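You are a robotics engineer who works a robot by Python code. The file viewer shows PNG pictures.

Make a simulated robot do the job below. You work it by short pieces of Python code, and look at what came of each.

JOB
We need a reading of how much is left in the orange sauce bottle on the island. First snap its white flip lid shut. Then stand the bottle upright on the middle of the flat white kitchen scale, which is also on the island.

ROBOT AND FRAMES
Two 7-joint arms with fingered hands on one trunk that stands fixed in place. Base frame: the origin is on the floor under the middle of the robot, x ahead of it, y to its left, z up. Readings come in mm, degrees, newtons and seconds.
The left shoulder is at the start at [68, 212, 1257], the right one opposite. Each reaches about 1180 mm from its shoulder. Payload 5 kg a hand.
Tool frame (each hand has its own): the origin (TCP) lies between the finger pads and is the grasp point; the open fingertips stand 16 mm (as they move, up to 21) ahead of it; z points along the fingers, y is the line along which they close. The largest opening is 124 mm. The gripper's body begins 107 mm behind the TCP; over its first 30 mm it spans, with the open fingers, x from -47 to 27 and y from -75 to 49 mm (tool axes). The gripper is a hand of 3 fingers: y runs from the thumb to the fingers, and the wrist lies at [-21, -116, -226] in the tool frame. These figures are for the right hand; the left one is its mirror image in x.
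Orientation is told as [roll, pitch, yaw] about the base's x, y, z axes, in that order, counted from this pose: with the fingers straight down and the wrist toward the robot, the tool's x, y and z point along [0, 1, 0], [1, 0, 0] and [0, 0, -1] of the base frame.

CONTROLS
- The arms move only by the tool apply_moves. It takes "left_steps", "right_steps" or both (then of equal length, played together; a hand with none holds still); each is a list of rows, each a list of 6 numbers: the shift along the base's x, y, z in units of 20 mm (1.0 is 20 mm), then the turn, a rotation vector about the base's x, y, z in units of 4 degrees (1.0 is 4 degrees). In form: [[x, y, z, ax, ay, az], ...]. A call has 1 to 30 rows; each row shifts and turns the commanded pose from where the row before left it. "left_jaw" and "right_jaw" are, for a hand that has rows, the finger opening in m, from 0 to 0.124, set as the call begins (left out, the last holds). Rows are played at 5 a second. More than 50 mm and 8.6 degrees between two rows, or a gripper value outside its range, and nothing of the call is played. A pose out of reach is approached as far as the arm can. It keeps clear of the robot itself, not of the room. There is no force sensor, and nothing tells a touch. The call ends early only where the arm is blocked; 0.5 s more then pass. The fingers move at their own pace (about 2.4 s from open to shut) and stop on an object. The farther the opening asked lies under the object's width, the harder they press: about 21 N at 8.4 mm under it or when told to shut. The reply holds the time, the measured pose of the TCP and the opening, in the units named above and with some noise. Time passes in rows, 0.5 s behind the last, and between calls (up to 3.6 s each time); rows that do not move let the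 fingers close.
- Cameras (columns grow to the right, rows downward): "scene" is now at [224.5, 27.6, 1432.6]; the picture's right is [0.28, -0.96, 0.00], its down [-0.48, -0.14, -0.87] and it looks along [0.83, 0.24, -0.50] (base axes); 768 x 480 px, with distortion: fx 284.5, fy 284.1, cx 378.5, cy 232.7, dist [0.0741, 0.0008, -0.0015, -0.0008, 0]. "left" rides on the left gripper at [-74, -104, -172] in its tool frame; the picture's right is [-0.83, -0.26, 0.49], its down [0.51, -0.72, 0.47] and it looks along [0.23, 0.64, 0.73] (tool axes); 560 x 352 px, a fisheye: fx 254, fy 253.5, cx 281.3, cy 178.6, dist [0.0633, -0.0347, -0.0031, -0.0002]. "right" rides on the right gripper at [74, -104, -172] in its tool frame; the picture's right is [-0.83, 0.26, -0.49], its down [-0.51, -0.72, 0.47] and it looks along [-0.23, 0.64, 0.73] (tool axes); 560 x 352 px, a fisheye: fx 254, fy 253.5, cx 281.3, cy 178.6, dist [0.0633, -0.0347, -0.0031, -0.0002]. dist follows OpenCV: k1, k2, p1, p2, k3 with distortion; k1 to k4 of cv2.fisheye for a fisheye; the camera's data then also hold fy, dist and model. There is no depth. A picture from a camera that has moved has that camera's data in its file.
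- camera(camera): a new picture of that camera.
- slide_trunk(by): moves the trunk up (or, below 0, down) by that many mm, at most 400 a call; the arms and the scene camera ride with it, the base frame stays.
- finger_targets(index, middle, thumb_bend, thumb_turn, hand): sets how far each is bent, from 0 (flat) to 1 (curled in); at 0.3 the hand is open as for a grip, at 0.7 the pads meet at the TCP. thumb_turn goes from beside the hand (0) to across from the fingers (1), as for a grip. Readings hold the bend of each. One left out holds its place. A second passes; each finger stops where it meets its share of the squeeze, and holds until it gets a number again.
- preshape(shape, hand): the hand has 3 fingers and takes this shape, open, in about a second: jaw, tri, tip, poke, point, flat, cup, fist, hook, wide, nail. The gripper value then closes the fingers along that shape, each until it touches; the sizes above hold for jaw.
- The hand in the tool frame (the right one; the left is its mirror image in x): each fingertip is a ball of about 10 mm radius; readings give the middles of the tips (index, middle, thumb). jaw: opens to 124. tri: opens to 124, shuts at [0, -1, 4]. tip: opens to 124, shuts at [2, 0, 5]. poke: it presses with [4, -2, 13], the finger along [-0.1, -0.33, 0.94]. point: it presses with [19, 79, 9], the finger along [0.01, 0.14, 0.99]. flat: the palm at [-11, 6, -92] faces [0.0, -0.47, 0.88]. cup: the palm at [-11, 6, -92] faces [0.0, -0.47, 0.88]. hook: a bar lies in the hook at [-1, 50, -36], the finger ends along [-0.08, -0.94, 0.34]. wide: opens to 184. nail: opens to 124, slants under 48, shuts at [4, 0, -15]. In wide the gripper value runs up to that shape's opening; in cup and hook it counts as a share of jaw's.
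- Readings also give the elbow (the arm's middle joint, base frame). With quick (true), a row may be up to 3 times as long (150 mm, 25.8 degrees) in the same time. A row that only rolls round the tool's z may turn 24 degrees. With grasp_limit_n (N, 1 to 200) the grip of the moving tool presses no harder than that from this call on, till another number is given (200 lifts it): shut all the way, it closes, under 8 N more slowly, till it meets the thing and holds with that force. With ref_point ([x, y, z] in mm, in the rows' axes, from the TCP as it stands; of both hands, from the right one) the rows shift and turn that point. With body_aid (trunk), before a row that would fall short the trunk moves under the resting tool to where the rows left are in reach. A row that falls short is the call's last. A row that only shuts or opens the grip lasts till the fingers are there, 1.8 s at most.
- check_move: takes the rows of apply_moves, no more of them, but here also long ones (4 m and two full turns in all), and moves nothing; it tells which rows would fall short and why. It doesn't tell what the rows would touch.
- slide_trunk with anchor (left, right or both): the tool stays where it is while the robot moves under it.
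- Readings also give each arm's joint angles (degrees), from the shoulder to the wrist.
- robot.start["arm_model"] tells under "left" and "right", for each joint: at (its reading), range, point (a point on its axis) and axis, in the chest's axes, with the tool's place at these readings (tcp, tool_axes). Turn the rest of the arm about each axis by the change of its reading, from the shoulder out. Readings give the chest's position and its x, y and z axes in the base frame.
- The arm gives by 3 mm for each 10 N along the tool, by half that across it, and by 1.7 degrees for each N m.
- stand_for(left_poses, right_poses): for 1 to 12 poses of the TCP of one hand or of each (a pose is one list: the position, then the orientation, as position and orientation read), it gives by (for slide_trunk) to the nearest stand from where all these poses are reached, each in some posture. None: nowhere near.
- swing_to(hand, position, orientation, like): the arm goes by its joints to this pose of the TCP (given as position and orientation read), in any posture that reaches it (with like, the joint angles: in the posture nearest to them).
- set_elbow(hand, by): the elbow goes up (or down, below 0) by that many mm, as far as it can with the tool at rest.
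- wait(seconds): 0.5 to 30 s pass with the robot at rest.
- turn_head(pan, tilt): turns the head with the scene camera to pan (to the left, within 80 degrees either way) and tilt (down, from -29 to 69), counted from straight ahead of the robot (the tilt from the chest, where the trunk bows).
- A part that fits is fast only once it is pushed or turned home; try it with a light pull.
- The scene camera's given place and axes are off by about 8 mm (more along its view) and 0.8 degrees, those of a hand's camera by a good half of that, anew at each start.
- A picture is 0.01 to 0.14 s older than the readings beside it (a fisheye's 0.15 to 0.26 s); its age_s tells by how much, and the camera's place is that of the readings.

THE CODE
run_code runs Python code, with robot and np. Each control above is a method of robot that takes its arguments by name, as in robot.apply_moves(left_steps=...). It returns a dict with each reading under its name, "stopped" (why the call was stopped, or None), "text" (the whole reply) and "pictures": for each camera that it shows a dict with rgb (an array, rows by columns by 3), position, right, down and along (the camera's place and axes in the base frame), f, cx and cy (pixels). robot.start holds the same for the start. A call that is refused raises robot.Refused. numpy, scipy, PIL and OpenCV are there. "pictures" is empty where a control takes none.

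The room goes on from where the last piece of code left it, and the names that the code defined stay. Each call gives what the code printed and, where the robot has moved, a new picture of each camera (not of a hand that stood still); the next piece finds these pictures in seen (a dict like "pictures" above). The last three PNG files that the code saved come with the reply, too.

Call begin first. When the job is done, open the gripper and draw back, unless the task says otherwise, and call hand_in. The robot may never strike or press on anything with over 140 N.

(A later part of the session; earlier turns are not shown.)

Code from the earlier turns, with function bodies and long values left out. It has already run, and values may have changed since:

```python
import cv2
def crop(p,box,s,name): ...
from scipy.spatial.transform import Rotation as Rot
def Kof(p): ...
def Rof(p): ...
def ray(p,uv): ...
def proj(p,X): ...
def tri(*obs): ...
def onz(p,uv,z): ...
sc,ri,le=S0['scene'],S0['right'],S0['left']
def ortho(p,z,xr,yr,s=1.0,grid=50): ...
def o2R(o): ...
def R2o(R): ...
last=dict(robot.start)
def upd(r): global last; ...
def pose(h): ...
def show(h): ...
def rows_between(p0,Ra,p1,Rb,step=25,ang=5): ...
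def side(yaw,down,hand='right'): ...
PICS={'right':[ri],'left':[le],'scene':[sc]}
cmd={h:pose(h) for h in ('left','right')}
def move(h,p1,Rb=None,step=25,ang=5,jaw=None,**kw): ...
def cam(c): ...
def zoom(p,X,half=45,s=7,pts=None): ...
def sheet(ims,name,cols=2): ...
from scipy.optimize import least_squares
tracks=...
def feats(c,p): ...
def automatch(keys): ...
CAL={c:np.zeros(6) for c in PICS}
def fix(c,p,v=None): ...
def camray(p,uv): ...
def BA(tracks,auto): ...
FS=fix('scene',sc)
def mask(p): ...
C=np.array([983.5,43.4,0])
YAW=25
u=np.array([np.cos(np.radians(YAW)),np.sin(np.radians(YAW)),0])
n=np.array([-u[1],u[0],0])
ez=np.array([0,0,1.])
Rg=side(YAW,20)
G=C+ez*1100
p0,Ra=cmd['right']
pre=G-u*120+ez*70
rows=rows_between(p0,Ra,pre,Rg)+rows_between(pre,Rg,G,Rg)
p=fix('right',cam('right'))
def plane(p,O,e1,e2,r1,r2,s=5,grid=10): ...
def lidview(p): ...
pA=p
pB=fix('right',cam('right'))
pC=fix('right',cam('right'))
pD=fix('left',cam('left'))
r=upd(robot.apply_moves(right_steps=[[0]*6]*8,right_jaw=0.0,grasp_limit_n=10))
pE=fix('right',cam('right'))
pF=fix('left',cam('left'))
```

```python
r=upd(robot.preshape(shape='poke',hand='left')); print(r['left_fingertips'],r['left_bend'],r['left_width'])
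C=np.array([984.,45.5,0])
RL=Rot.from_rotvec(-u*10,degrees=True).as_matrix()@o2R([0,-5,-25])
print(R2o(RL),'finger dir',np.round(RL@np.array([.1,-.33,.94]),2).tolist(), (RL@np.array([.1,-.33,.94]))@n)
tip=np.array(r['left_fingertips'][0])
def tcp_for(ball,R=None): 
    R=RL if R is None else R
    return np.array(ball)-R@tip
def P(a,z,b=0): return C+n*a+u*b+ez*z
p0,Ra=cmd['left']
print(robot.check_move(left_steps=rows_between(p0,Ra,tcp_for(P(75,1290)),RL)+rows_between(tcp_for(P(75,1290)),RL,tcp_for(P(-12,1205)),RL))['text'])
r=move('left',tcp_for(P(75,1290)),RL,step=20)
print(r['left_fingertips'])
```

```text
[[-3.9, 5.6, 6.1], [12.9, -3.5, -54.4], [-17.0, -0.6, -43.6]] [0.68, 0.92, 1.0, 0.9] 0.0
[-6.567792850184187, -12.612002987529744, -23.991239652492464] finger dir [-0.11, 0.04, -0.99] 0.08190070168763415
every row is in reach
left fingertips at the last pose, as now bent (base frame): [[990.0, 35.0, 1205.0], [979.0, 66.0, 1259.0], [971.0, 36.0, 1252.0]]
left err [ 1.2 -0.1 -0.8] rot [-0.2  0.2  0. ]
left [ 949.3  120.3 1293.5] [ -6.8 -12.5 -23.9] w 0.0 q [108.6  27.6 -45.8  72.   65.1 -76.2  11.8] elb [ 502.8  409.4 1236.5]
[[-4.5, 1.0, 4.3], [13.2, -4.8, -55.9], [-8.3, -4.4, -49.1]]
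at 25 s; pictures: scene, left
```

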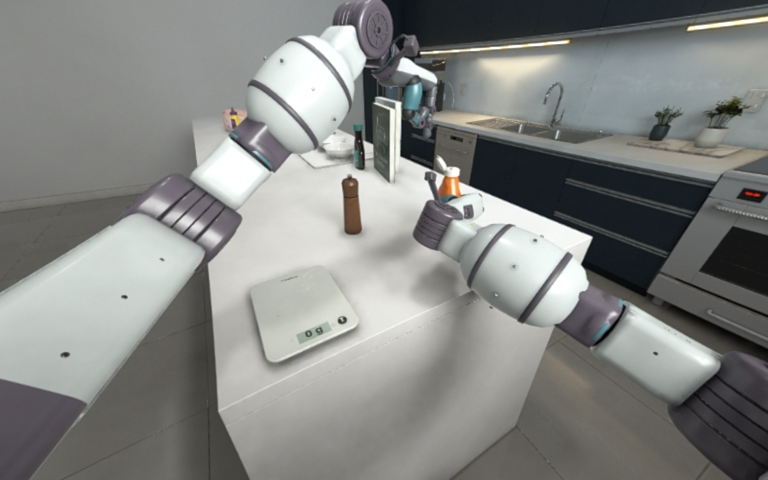

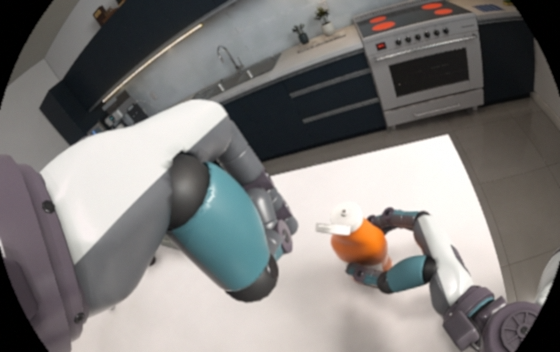

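```python
tip=np.array(last['left_fingertips'][0])
RL=Rot.from_rotvec(-u*22,degrees=True).as_matrix()@o2R([0,-5,-25])
r=move('left',tcp_for(P(78,1260)),RL,step=15,ang=4)
r=move('left',tcp_for(P(76,1219)),RL,step=10)
def ball():
    p,R=pose('left'); b=p+R@np.array(last['left_fingertips'][0]); print('ball n,u,z',np.array([(b-C)@n,(b-C)@u,b[2]]),last['left_fingertips'][0],last['left_bend']); return b
def look():
    a=fix('right',cam('right')); l=fix('left',cam('left')); b=ball()
    im=plane(a,C,-n,ez,(-95,45),(1160,1300),5)
    cv2.circle(im,(int((-(b-C)@n+95)*5),int((1300-b[2])*5)),50,(0,255,0),1)
    im2=ortho(l,1215,(914,1054),(0,140),5,0); 
    cv2.circle(im2,(int((140-b[1])*5),int((1054-b[0])*5)),50,(0,255,0),1)
    sheet([im,im2],'a.png'); show('right'); return a,l
a,l=look()
```

```text
left err [0.5 1.7 0.5] rot [-0.2 -0.   0.1]
left [ 951.7  123.7 1262.9] [-15.2 -21.6 -21.3] w 0.0 q [ 99.9  31.4 -41.5  78.5  66.7 -64.7  14.6] elb [ 476.9  436.4 1176.6]
left err [ 1.4  1.  -1.6] rot [-0.2 -0.   0.1]
left [ 953.4  121.2 1219.8] [-15.2 -21.6 -21.3] w 0.0 q [ 96.4  31.9 -41.5  79.7  65.7 -62.2  14.2] elb [ 471.1  444.7 1152.9]
ball n,u,z [  76.3    1.7 1217.4] [-4.5, 1.0, 4.3] [0.71, 0.93, 1.0, 1.0]
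right [ 985.    43.4 1098.1] [ 69.9   0.1 -65.1] w 41.5 q [ 91.8  16.1 -68.7  84.5  -5.5 -79.5 152.9] elb [ 503.4 -311.6 1087.6]
at 27 s; pictures: scene, right, left, a.png
```

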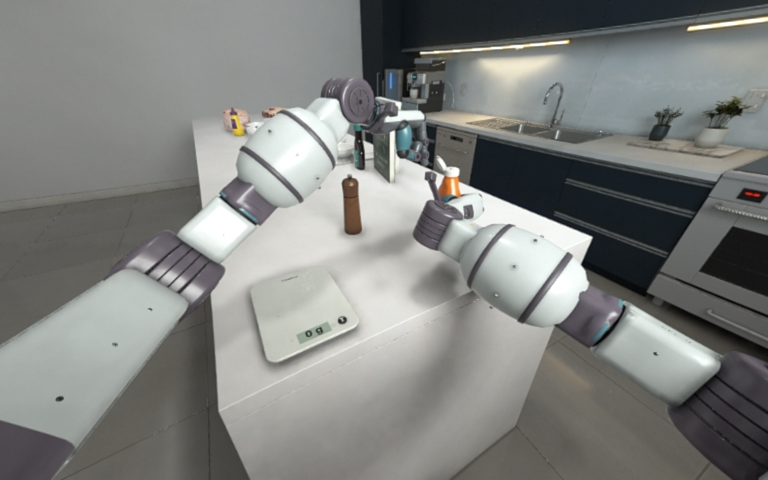

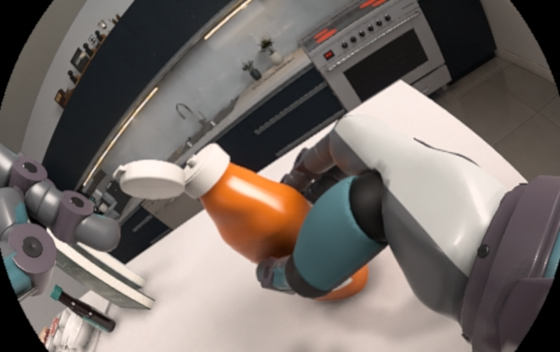

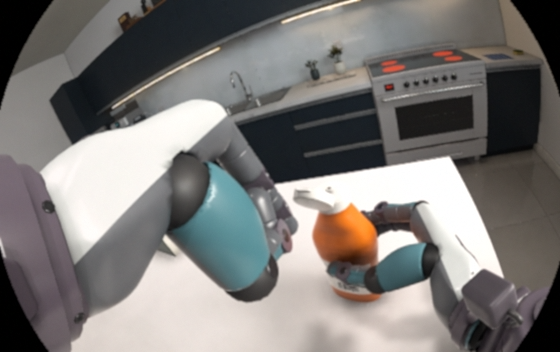

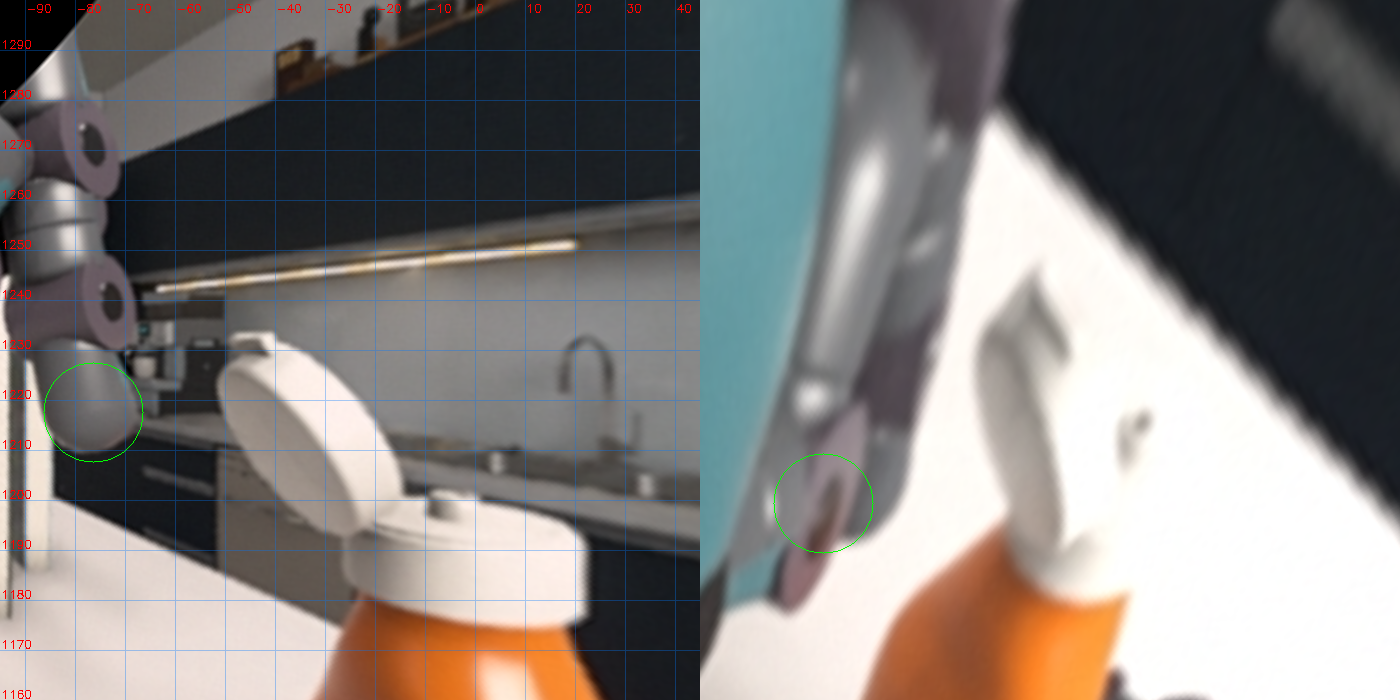

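```python
print(last['right_fingertips'],last['right_bend'])
b=ball()
sheet([zoom(l,P(30,1210),40,9,[b,P(0,1201)]),zoom(a,P(15,1205),40,9,[P(0,1201)])],'a.png')
print(proj(l,b),proj(PICS['left'][-1],b), proj(l,P(0,1201)), proj(PICS['left'][-1],P(0,1201)))
print([len(PICS[c]) for c in PICS])
```

```text
[[8.6, 29.5, 5.2], [-14.9, 30.6, 4.7], [0.0, -34.1, 4.3]] [0.56, 0.56, 0.56, 1.0]
ball n,u,z [  76.3    1.7 1217.4] [-4.5, 1.0, 4.3] [0.71, 0.93, 1.0, 1.0]
origin 272 163 s 9
origin 138 126 s 9
[[282.4 231.4]] [[284.9 229.6]] [[327.7 190.7]] [[329.3 190.1]]
[9, 6, 1]
at 27 s; pictures: a.png
```

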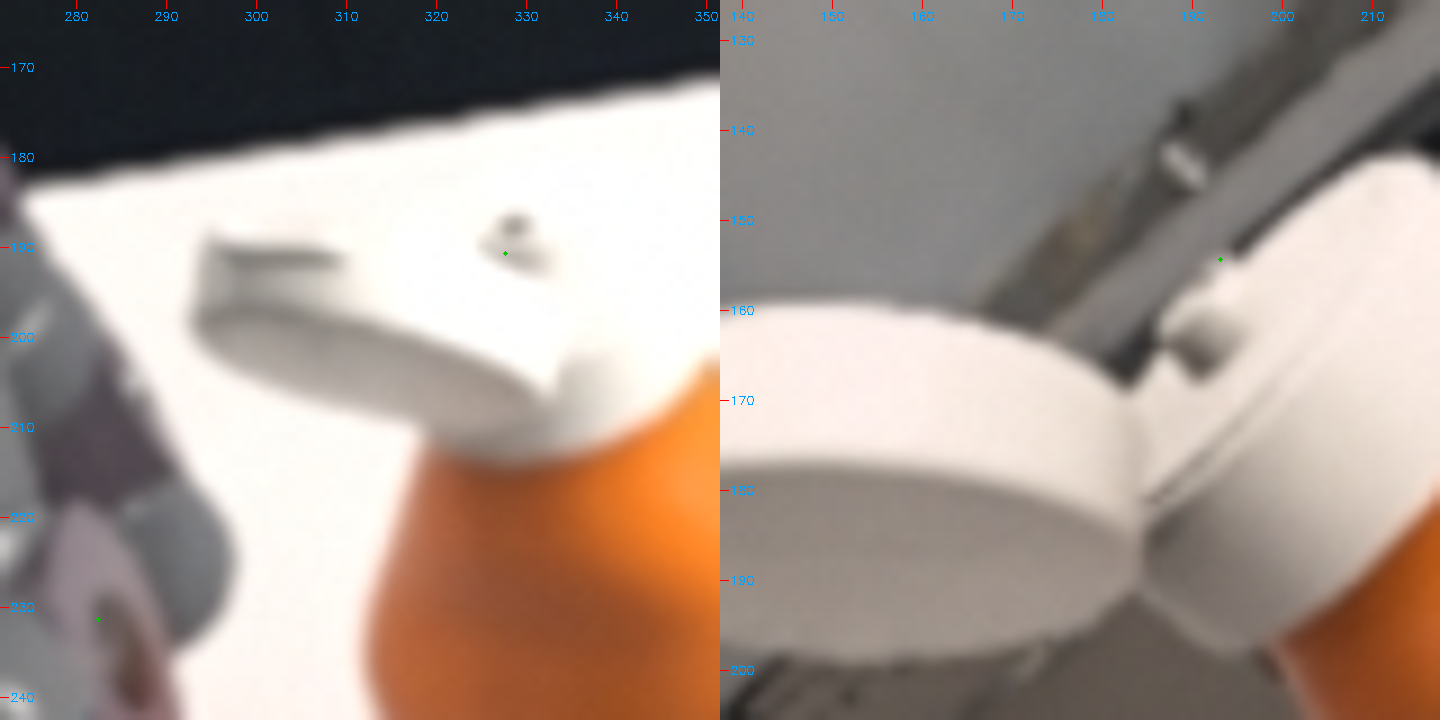

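```python
keys=[(c,i) for c,ii in (('right',[0,1,2,3,4,6,8]),('left',[0,1,2,5]),('scene',[0])) for i in ii]
import io,contextlib
with contextlib.redirect_stdout(io.StringIO()): auto=automatch(keys)
# drop matches on the robot's own hands / moved bottle
auto=[t for t in auto if np.linalg.norm(tri(*[(PICS[c][i],uv) for c,i,uv in t])[0]-P(0,1150))>250]
rng=np.random.default_rng(0); print(len(auto))
ballR=proj(a,P(76.8,1219))[0]; print(ballR)
known=[('left',5,(287.5,225.5),b),('right',8,tuple(ballR),b)]
def BA2(tracks,auto,known):
    T=[[(c,i,camray(PICS[c][i],uv)) for c,i,uv in t] for t in tracks+auto]
    W=[1.2]*len(tracks)+[1]*len(auto)
    keys=sorted({(c,i) for t in T for c,i,_ in t}); cs=['right','left','scene']
    ki=np.array([keys.index((c,i)) for t in T for c,i,_ in t]); ti=np.array([j for j,t in enumerate(T) for _ in t]); D=np.array([d for t in T for _,_,d in t]); w=np.array(W)[ti]
    def f(x,ret=False):
        Pp=[fix(c,PICS[c][i],x[6*cs.index(c):6*cs.index(c)+6]+x[18+6*j:24+6*j]) for j,(c,i) in enumerate(keys)]
        O=np.array([p['position'] for p in Pp])[ki]; d=np.einsum('nij,nj->ni',np.array([Rof(p) for p in Pp])[ki],D); d/=np.linalg.norm(d,axis=1)[:,None]
        M=np.eye(3)-d[:,:,None]*d[:,None,:]; A=np.zeros((len(T),3,3)); bb=np.zeros((len(T),3))
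        np.add.at(A,ti,M); np.add.at(bb,ti,np.einsum('nij,nj->ni',M,O)); X=np.linalg.solve(A+1e-9*np.eye(3),bb[...,None])[...,0]
        v=X[ti]-O; e=np.einsum('nij,nj->ni',M,v)/np.linalg.norm(v,axis=1)[:,None]*254
        ek=np.concatenate([proj(Pp[keys.index((c,i))],Xk)[0]-uv for c,i,uv,Xk in known])
        if ret: return X,np.linalg.norm(e,axis=1),ek
        e=e*w[:,None]/0.6; nn=np.linalg.norm(e,axis=1)[:,None]+1e-9; e=e*np.sqrt(np.log1p(nn**2/2)*2)/nn
        pri=np.r_[x[:18]/np.array([3,3,4,.35,.35,.35]*2+[5,5,8,.6,.6,.6]),x[18:]/np.tile([.6,.6,.6,.1,.1,.1],len(keys))]
        return np.r_[e.ravel(),pri,ek/1.0]
    s=least_squares(f,np.zeros(18+6*len(keys)),max_nfev=25)
    sd=np.sqrt(np.diag(np.linalg.inv(s.jac.T@s.jac)))
    for j,c in enumerate(cs): CAL[c]=s.x[6*j:6*j+6]; print(c,np.round(CAL[c],2).tolist(),np.round(sd[6*j:6*j+6],2).tolist())
    X,e,ek=f(s.x,True); print('median px',np.median(e),ek)
    for j in range(len(tracks)): print(X[j],e[ti==j])
tr=[list(t) for t in tracks]
tr[0]+= [('right',4,(185.2,234.6)),('right',6,tuple(proj(pC,np.array([983.5,43.4,1200.3])+n*3.5)[0]))]
tr.append([('right',8,(191,158.5)),('left',5,(328.8,187.6))])
BA2(tr,auto,known)
```

```text
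3350
[103.5 232.4]
right [2.8, -3.69, -6.12, -0.15, 0.02, -0.12] [0.71, 0.66, 1.03, 0.07, 0.07, 0.13]
left [-0.71, 2.06, 2.0, -0.55, -0.12, 0.05] [0.8, 0.75, 1.31, 0.09, 0.09, 0.12]
scene [-3.9, 2.64, -9.52, -0.86, 0.0, 0.68] [1.54, 1.69, 2.38, 0.14, 0.12, 0.16]
median px 0.1283786639607308 [-0.4  0.1 -0.3  0.1]
[ 988.    44.9 1197.5] [0.6 0.5 0.2 0.2 0.8 0.2 1.2 0.7 0.8 0.5]
[1060.3 -354.4 1000.2] [0.4 0.1 0.2 0.6 0.2]
[ 566.8  206.8 1014.6] [0.1 0.4 0.3 0.1]
[ 926.4  318.4 1171.3] [0.5 0.3 0.3 0.8 0.9 0.2]
[ 988.1   47.  1198. ] [0.3 0.2]
at 27 s; pictures: none, as the robot has not moved
```

```python
C=np.array([988.,47,0])
FL=[fix('left',p) for p in PICS['left']]; FS=fix('scene',sc)
sheet([ortho(FL[0],1014.6,(440,760),(140,460),2,50),ortho(FS,1014.6,(440,760),(140,460),2,50)],'b.png')
def look():
    a=fix('right',cam('right')); l=fix('left',cam('left')); b=ball()
    im=plane(a,C,-n,ez,(-80,40),(1160,1280),6)
    cv2.circle(im,(int((-(b-C)@n+80)*6),int((1280-b[2])*6)),54,(0,255,0),1)
    im2=zoom(l,P(10,1205),45,8,[b,P(0,1198)])
    sheet([im,im2],'a.png'); show('right'); return a,l
r=move('left',tcp_for(P(58,1214)),RL,step=5)
a,l=look()
```

```text
left err [ 0.5 -1.  -1.7] rot [-0.2  0.1  0.1]
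left [ 964.1  104.4 1214.7] [-15.2 -21.5 -21.3] w 0.0 q [ 96.9  29.8 -42.1  77.5  64.7 -61.5  13.9] elb [ 478.1  428.5 1151.4]
ball n,u,z [  56.9    0.  1212.3] [-4.5, 1.0, 4.3] [0.71, 0.93, 1.0, 1.0]
origin 270 150 s 8
right [ 984.1   43.5 1100.9] [ 69.9   0.1 -65.1] w 42.0 q [ 91.8  16.1 -68.8  84.5  -5.5 -79.5 152.8] elb [ 503.4 -311.6 1087.6]
at 28 s; pictures: scene, left, b.png, a.png
```

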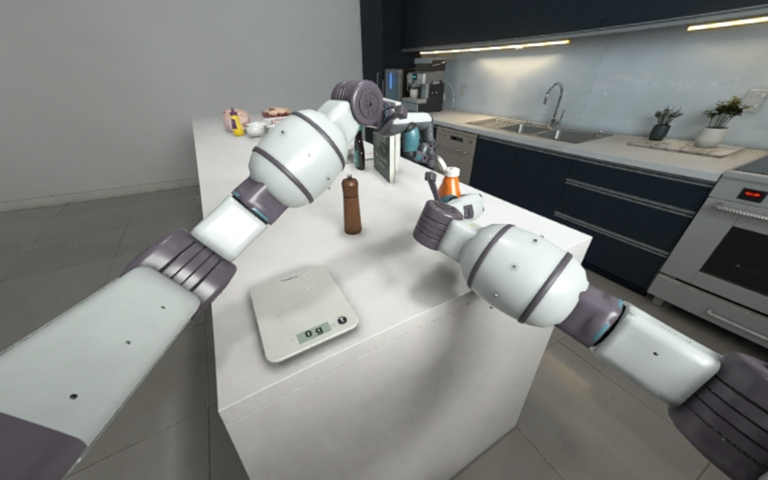

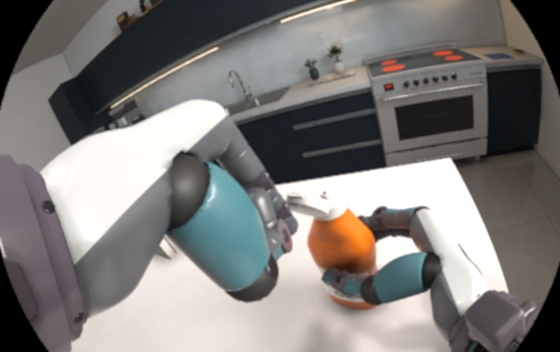

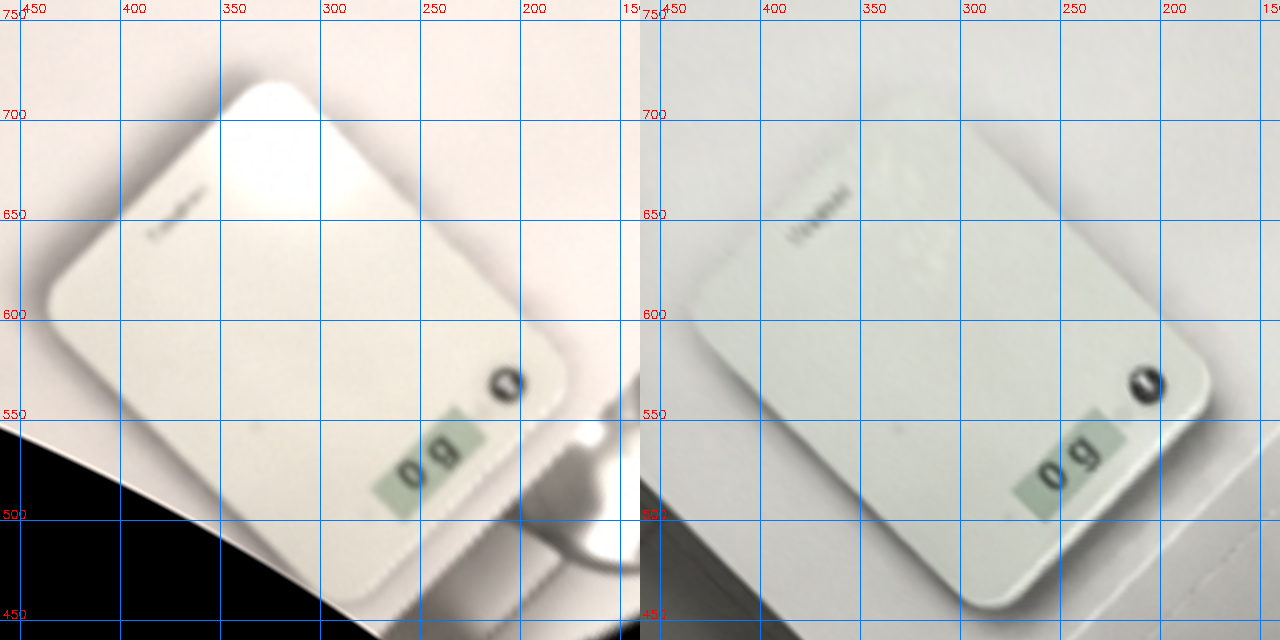

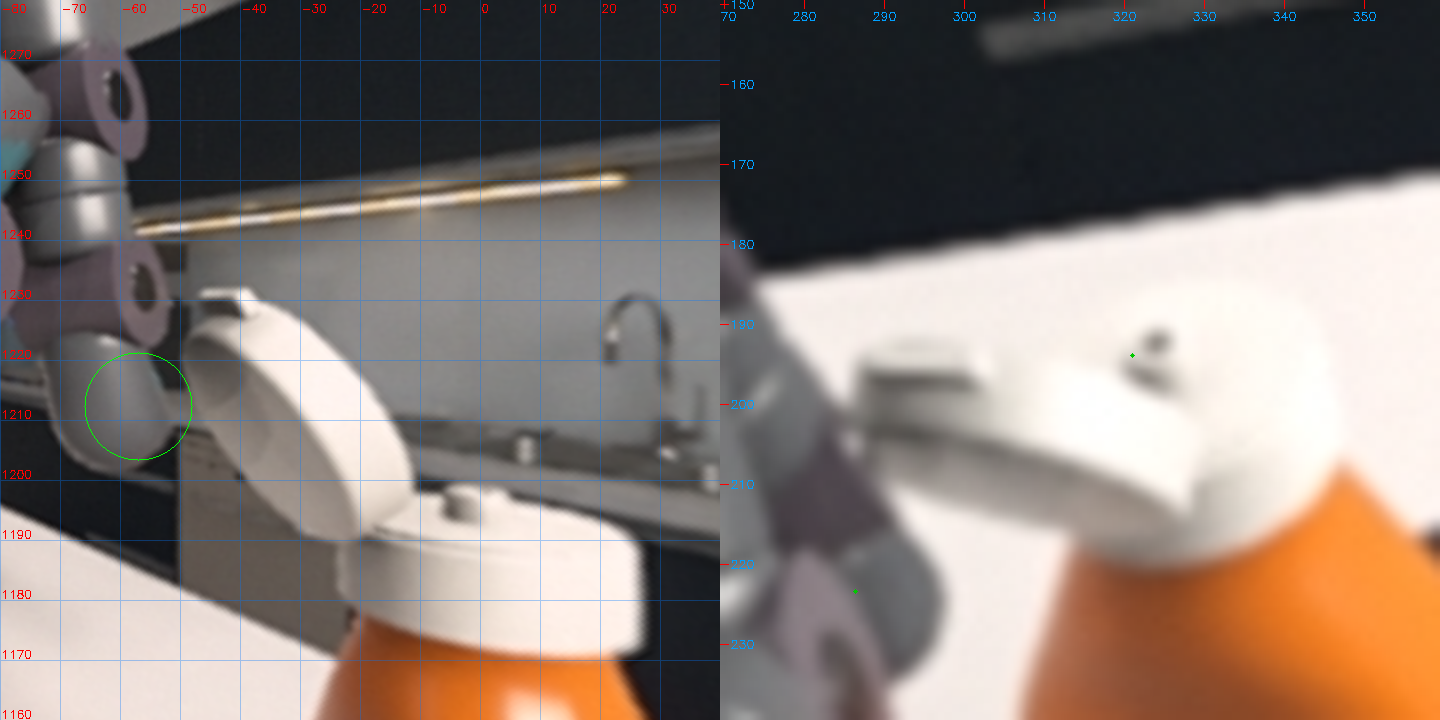

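```python
def path(h,pts,step=4,**kw):
    p0,R=cmd[h]; rows=[]
    for q in pts:
        rows+=rows_between(p0,R,q,R,step); p0=np.array(q,float)
    assert len(rows)<=30,len(rows)
    r=upd(robot.apply_moves(**{h+'_steps':rows},**kw)); cmd[h]=(p0,R)
    if r.get('stopped'): print(r['text']); cmd[h]=pose(h)
    return r
r=path('left',[tcp_for(P(*q)) for q in [(47,1215),(35,1222),(20,1227)]])
a,l=look()
```

```text
ball n,u,z [  19.5    0.8 1225.9] [-4.5, 1.0, 4.3] [0.71, 0.93, 1.0, 1.0]
origin 255 189 s 8
right [ 984.    43.5 1100.8] [ 69.9   0.1 -65.1] w 42.0 q [ 91.8  16.1 -68.7  84.5  -5.6 -79.5 152.8] elb [ 503.4 -311.6 1087.6]
at 31 s; pictures: scene, left, a.png
```

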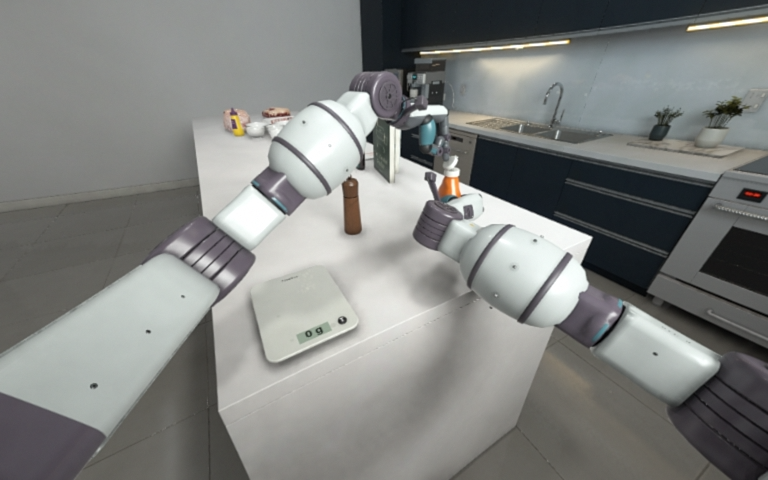

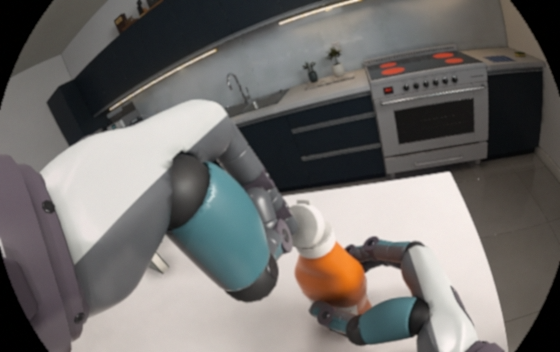

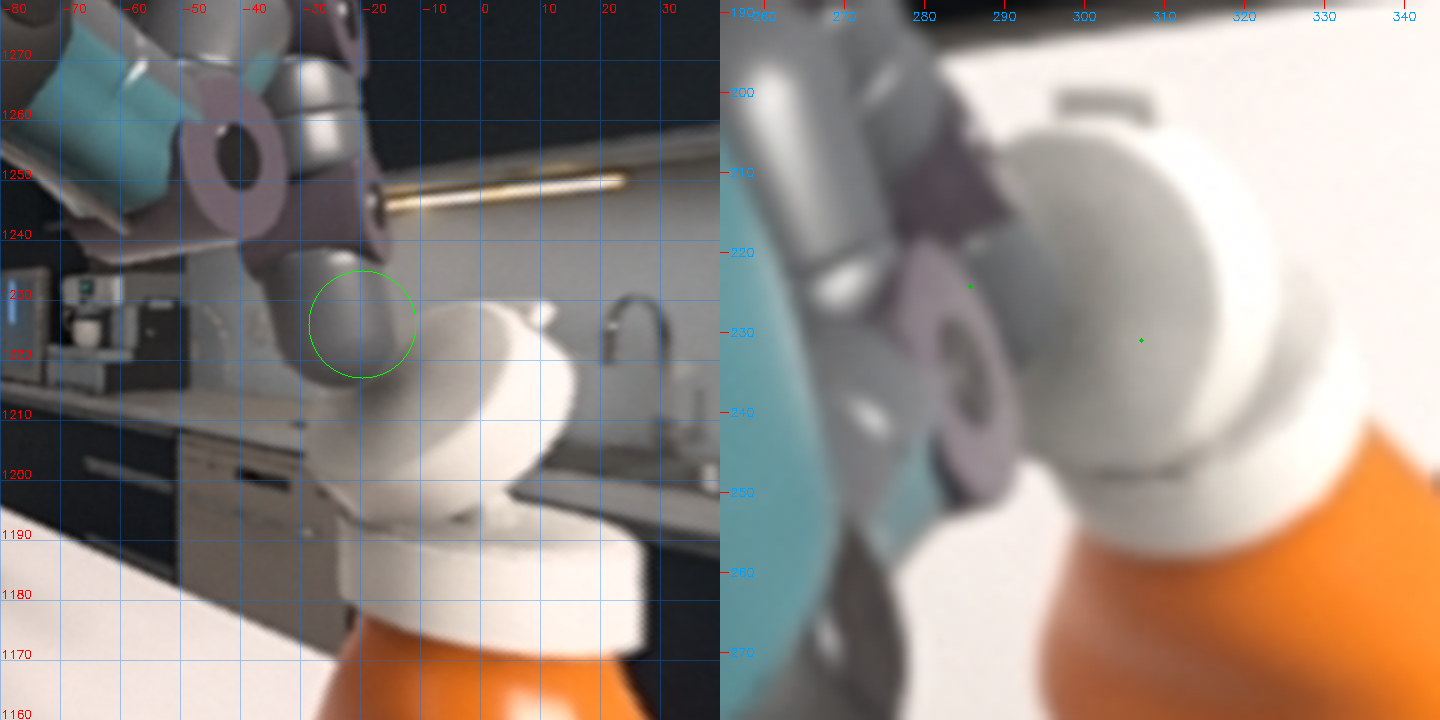

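```python
r=path('left',[tcp_for(P(*q)) for q in [(5,1227),(-9,1223),(-14,1217)]],step=3)
a,l=look()
```

```text
ball n,u,z [ -13.8    2.5 1216.4] [-4.5, 1.0, 4.3] [0.71, 0.93, 1.0, 1.0]
origin 230 210 s 8
right [ 984.    43.7 1100.9] [ 69.9   0.1 -65.1] w 42.0 q [ 91.7  16.1 -68.7  84.5  -5.6 -79.5 152.8] elb [ 502.3 -311.  1086. ]
at 34 s; pictures: scene, left, a.png
```

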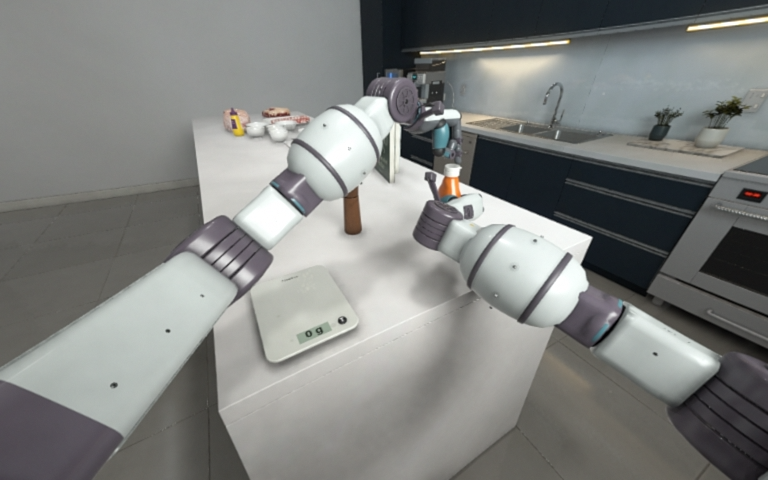

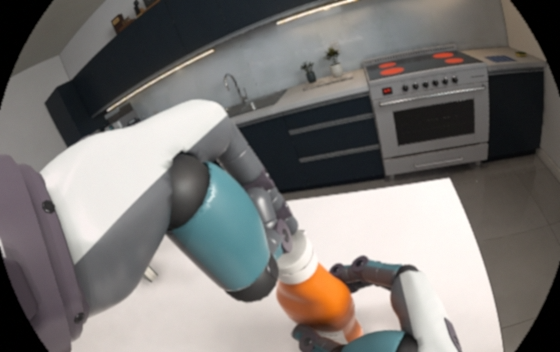

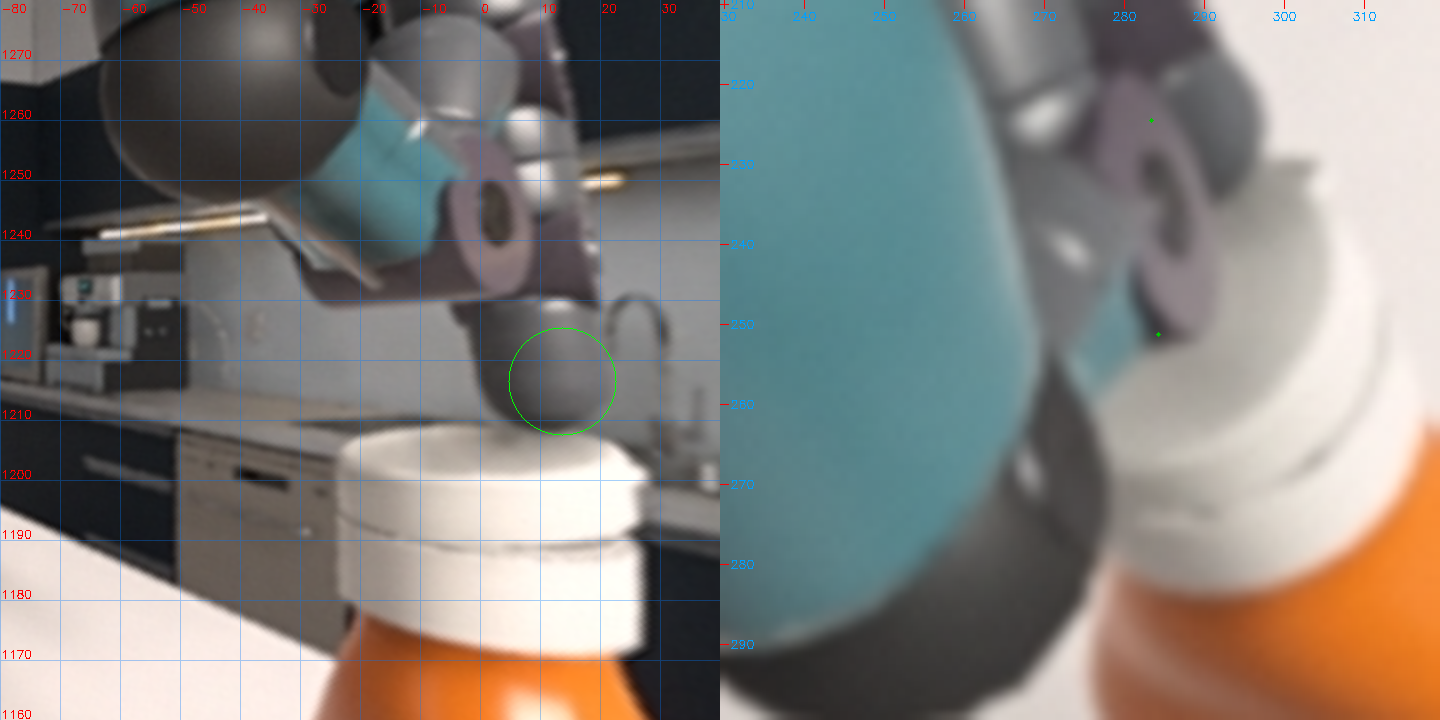

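```python
def capview(a): return plane(a,C,-n,ez,(-35,40),(1165,1225),10,grid=100)
cv0=capview(a)
r=path('left',[tcp_for(P(-14,1212))],step=1.5)
a,l=look(); cv1=capview(a); sheet([cv0,cv1],'b.png')
```

```text
ball n,u,z [ -14.3    1.3 1213.3] [-4.5, 1.0, 4.3] [0.71, 0.93, 1.0, 1.0]
origin 229 208 s 8
right [ 984.    43.7 1100.9] [ 69.9   0.1 -65.1] w 42.0 q [ 91.7  16.  -68.7  84.4  -5.6 -79.5 152.8] elb [ 502.3 -311.  1086. ]
at 35 s; pictures: scene, a.png, b.png
```

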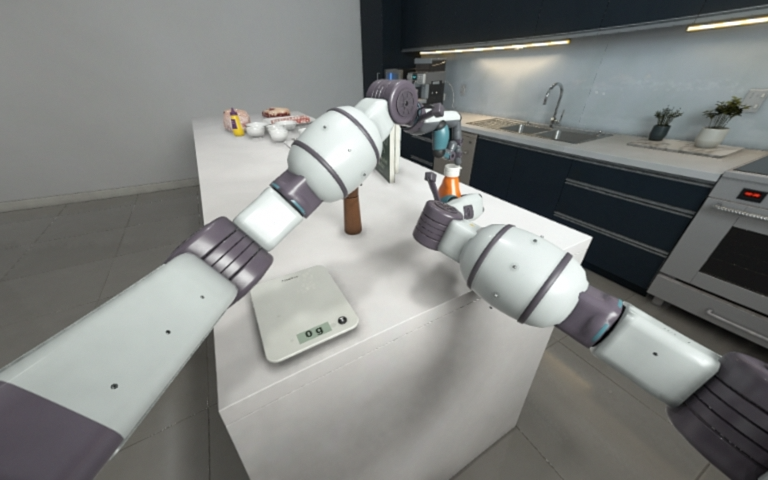

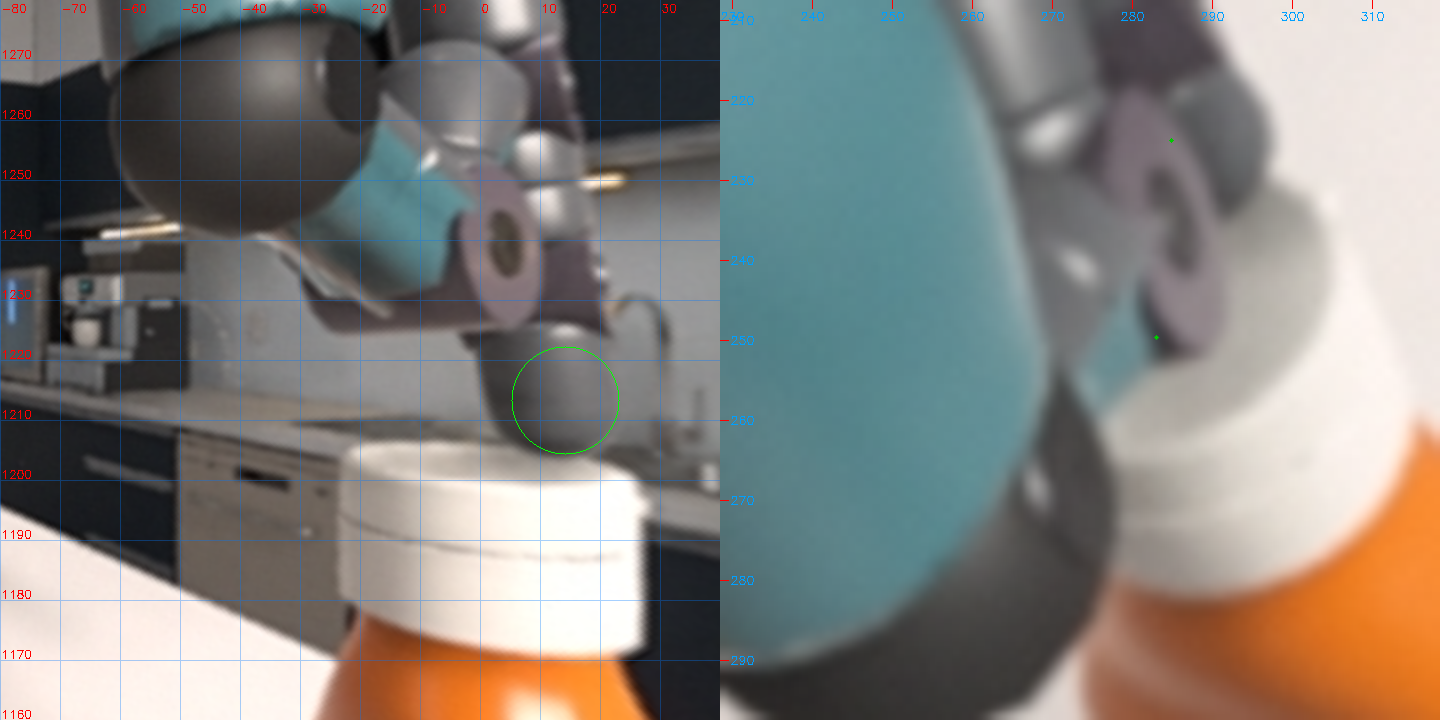

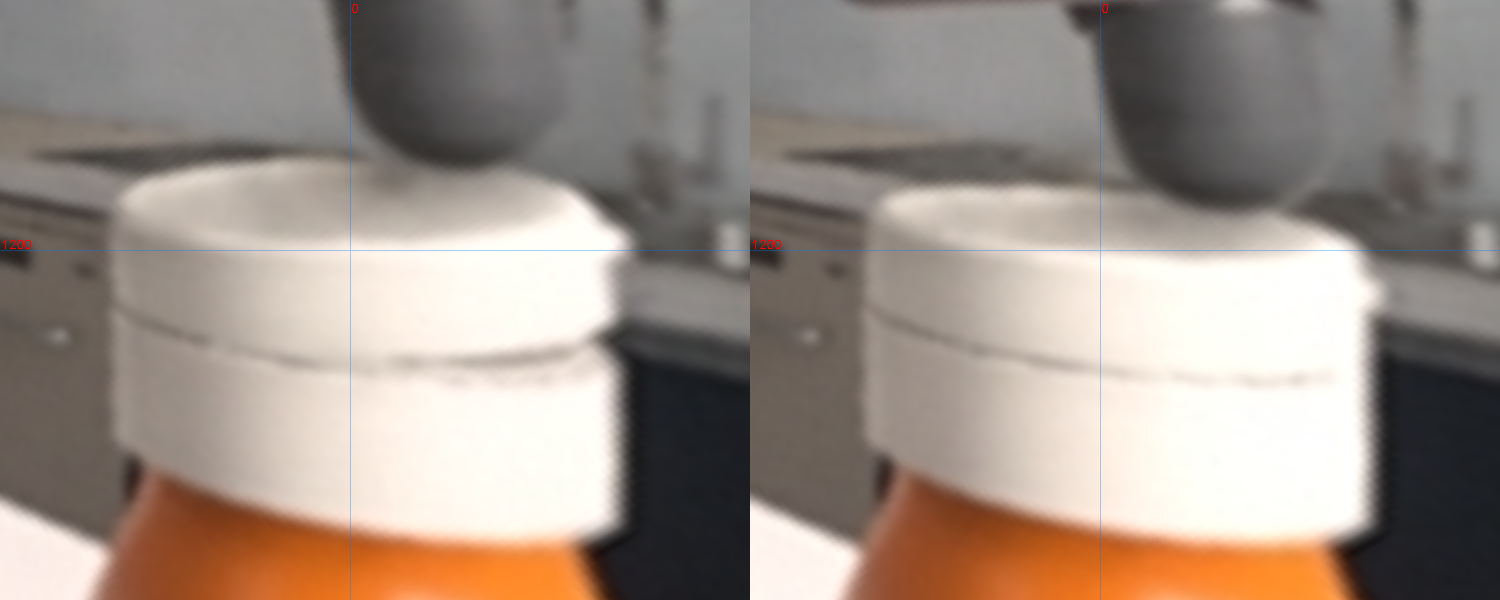

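```python
r=path('left',[tcp_for(P(-12,1206.5))],step=1.5)
a,l=look(); cv2_=capview(a)
r=path('left',[tcp_for(P(-12,1245))],step=6)
upd(robot.wait(seconds=1.5))
a,l=look(); cv3=capview(a); sheet([cv0,cv1,cv2_,cv3],'b.png')
```

```text
ball n,u,z [ -11.6    1.4 1213.5] [-3.9, 2.2, 4.2] [0.7, 0.93, 1.0, 1.0]
origin 229 205 s 8
right [ 984.1   43.4 1100.2] [ 70.    0.  -65.1] w 42.0 q [ 91.7  16.  -68.7  84.3  -5.6 -79.4 152.8] elb [ 501.1 -310.7 1085.5]
ball n,u,z [ -11.7    0.8 1243.5] [-3.8, 1.5, 4.1] [0.7, 0.93, 1.0, 1.0]
origin 241 228 s 8
right [ 984.6   43.1 1100. ] [ 69.9   0.1 -65.1] w 42.0 q [ 91.7  16.  -68.7  84.4  -5.6 -79.5 152.8] elb [ 500.3 -310.8 1087. ]
at 39 s; pictures: scene, left, a.png, b.png
```

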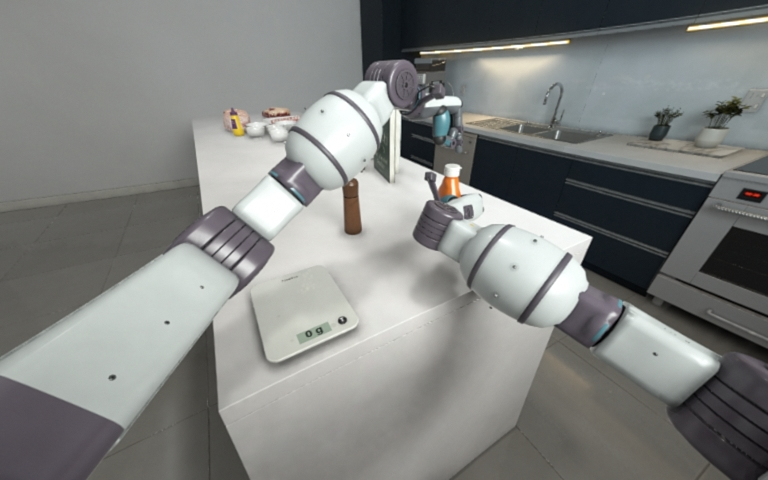

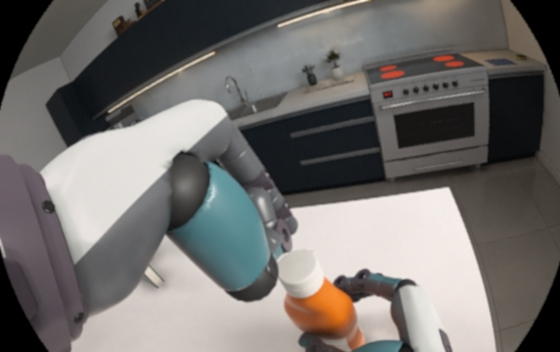

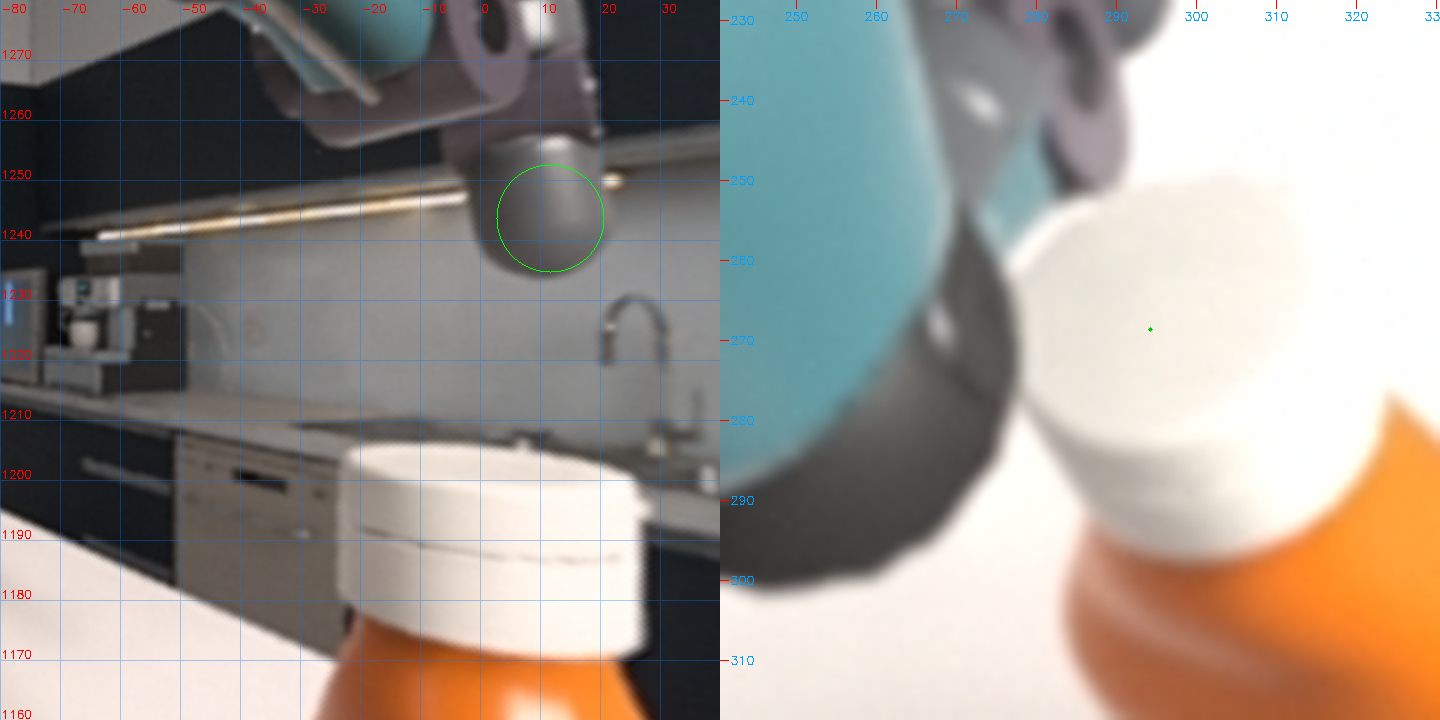

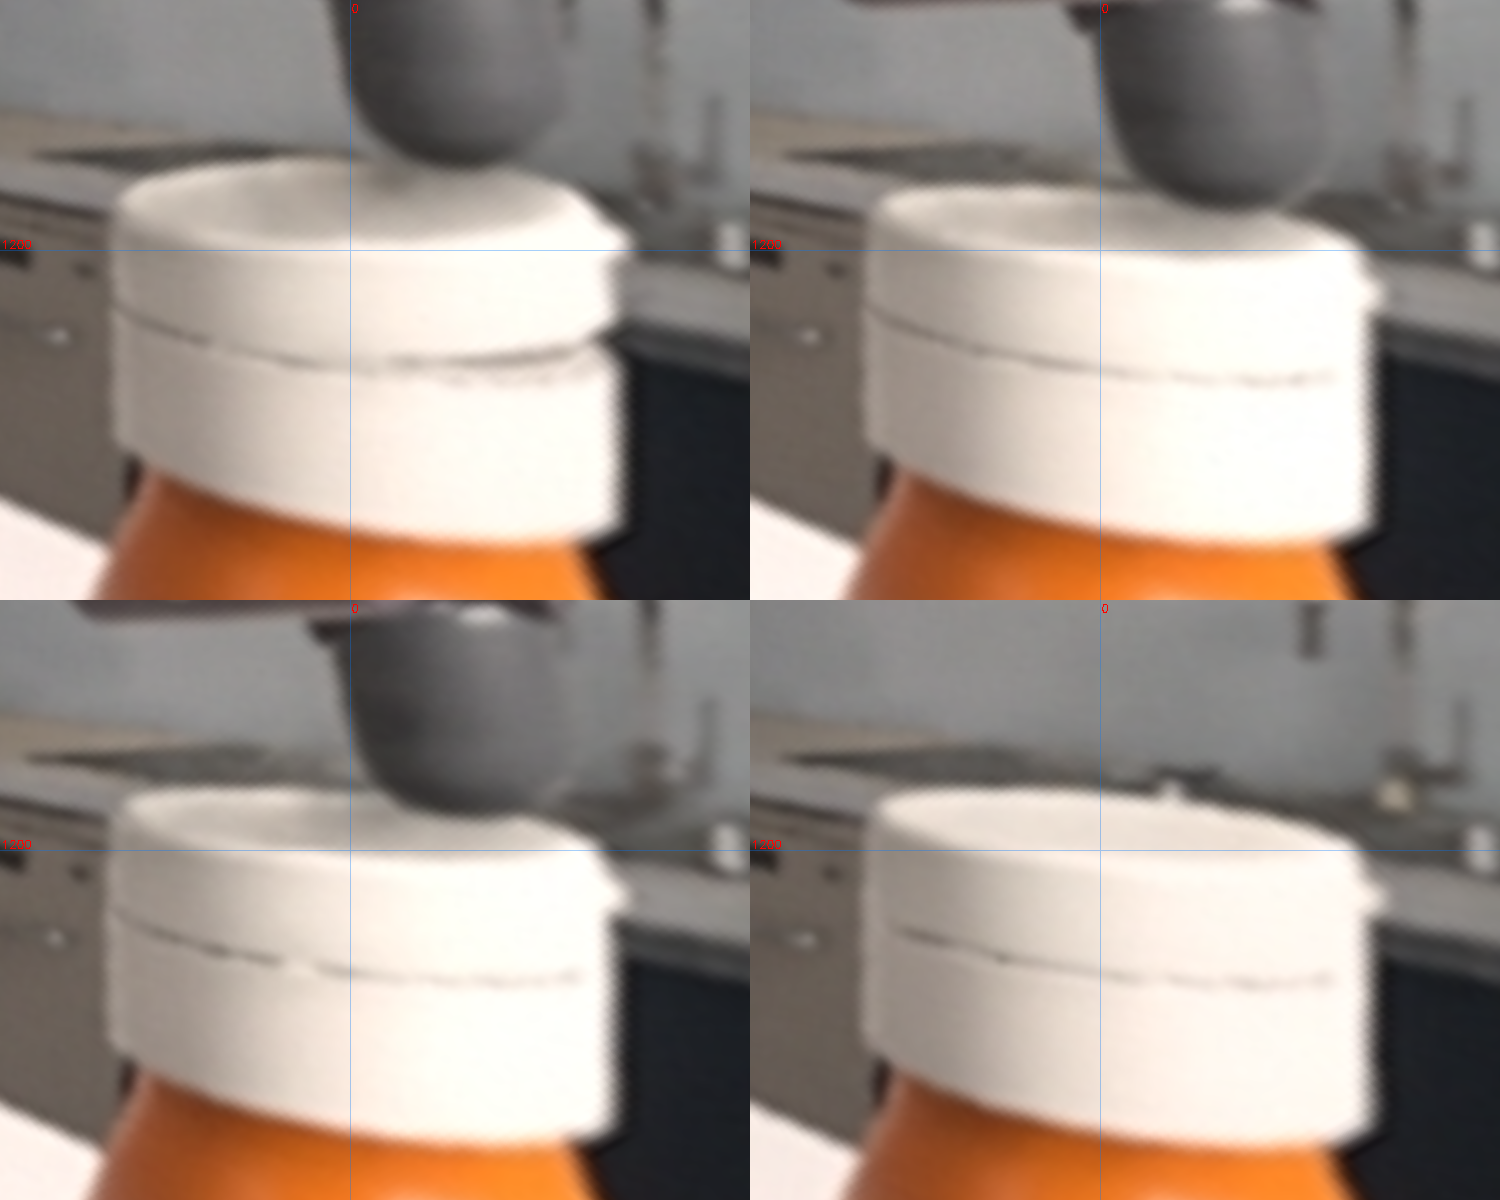

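```python
r=move('left',cmd['left'][0]+np.array([-20,40,110]),RL,step=25)
r=move('left',[690,500,1390],o2R([0,0,-20]),step=30)
SC=np.array([588.,306,0])
p0,Ra=cmd['right']
off=Ra.T@(np.array([C[0],C[1],1000.])-p0); print('bottle foot in tool',off)
for yw in (55,70,85):
    Rt=side(yw,20); T=SC+ez*1014.6-Rt@off
    rows=rows_between(p0,Ra,p0+ez*70,Ra,50)+rows_between(p0+ez*70,Ra,T+ez*55,Rt,40,8)+rows_between(T+ez*55,Rt,T,Rt,50)+rows_between(T,Rt,T-side(yw,0)[:,2]*110,Rt,50)
    print(yw,T,robot.check_move(right_steps=rows)['text'])
```

```text
left err [ 0.1 -0.9 -1.6] rot [-0.3  0.   0.2]
left [ 973.3   81.  1355.8] [-15.3 -21.6 -21.2] w 0.0 q [109.7  23.9 -41.9  67.9  66.1 -68.8  13.7] elb [ 516.2  383.1 1245.5]
left err [2.8 3.8 0.1] rot [-0.1  0.1  0.1]
left [ 692.8  503.8 1390.1] [ -0.1   0.1 -19.9] w 0.0 q [ 112.6   62.1  -36.8   85.6   83.1 -103.5   -0.3] elb [ 309.1  624.5 1278.2]
bottle foot in tool [-93.1  -1.4  36.6]
55 [ 587.6  303.1 1114.6] every row is in reach
right fingertips at the last pose, as now bent (base frame): [[553.0, 201.0, 1121.0], [549.0, 194.0, 1099.0], [499.0, 235.0, 1113.0]]
70 [ 588.4  303.1 1114.6] every row is in reach
right fingertips at the last pose, as now bent (base frame): [[581.0, 195.0, 1121.0], [579.0, 187.0, 1099.0], [519.0, 214.0, 1113.0]]
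85 [ 589.1  303.3 1114.6] every row is in reach
right fingertips at the last pose, as now bent (base frame): [[609.0, 198.0, 1121.0], [610.0, 191.0, 1099.0], [545.0, 200.0, 1113.0]]
at 44 s; pictures: scene, left
```

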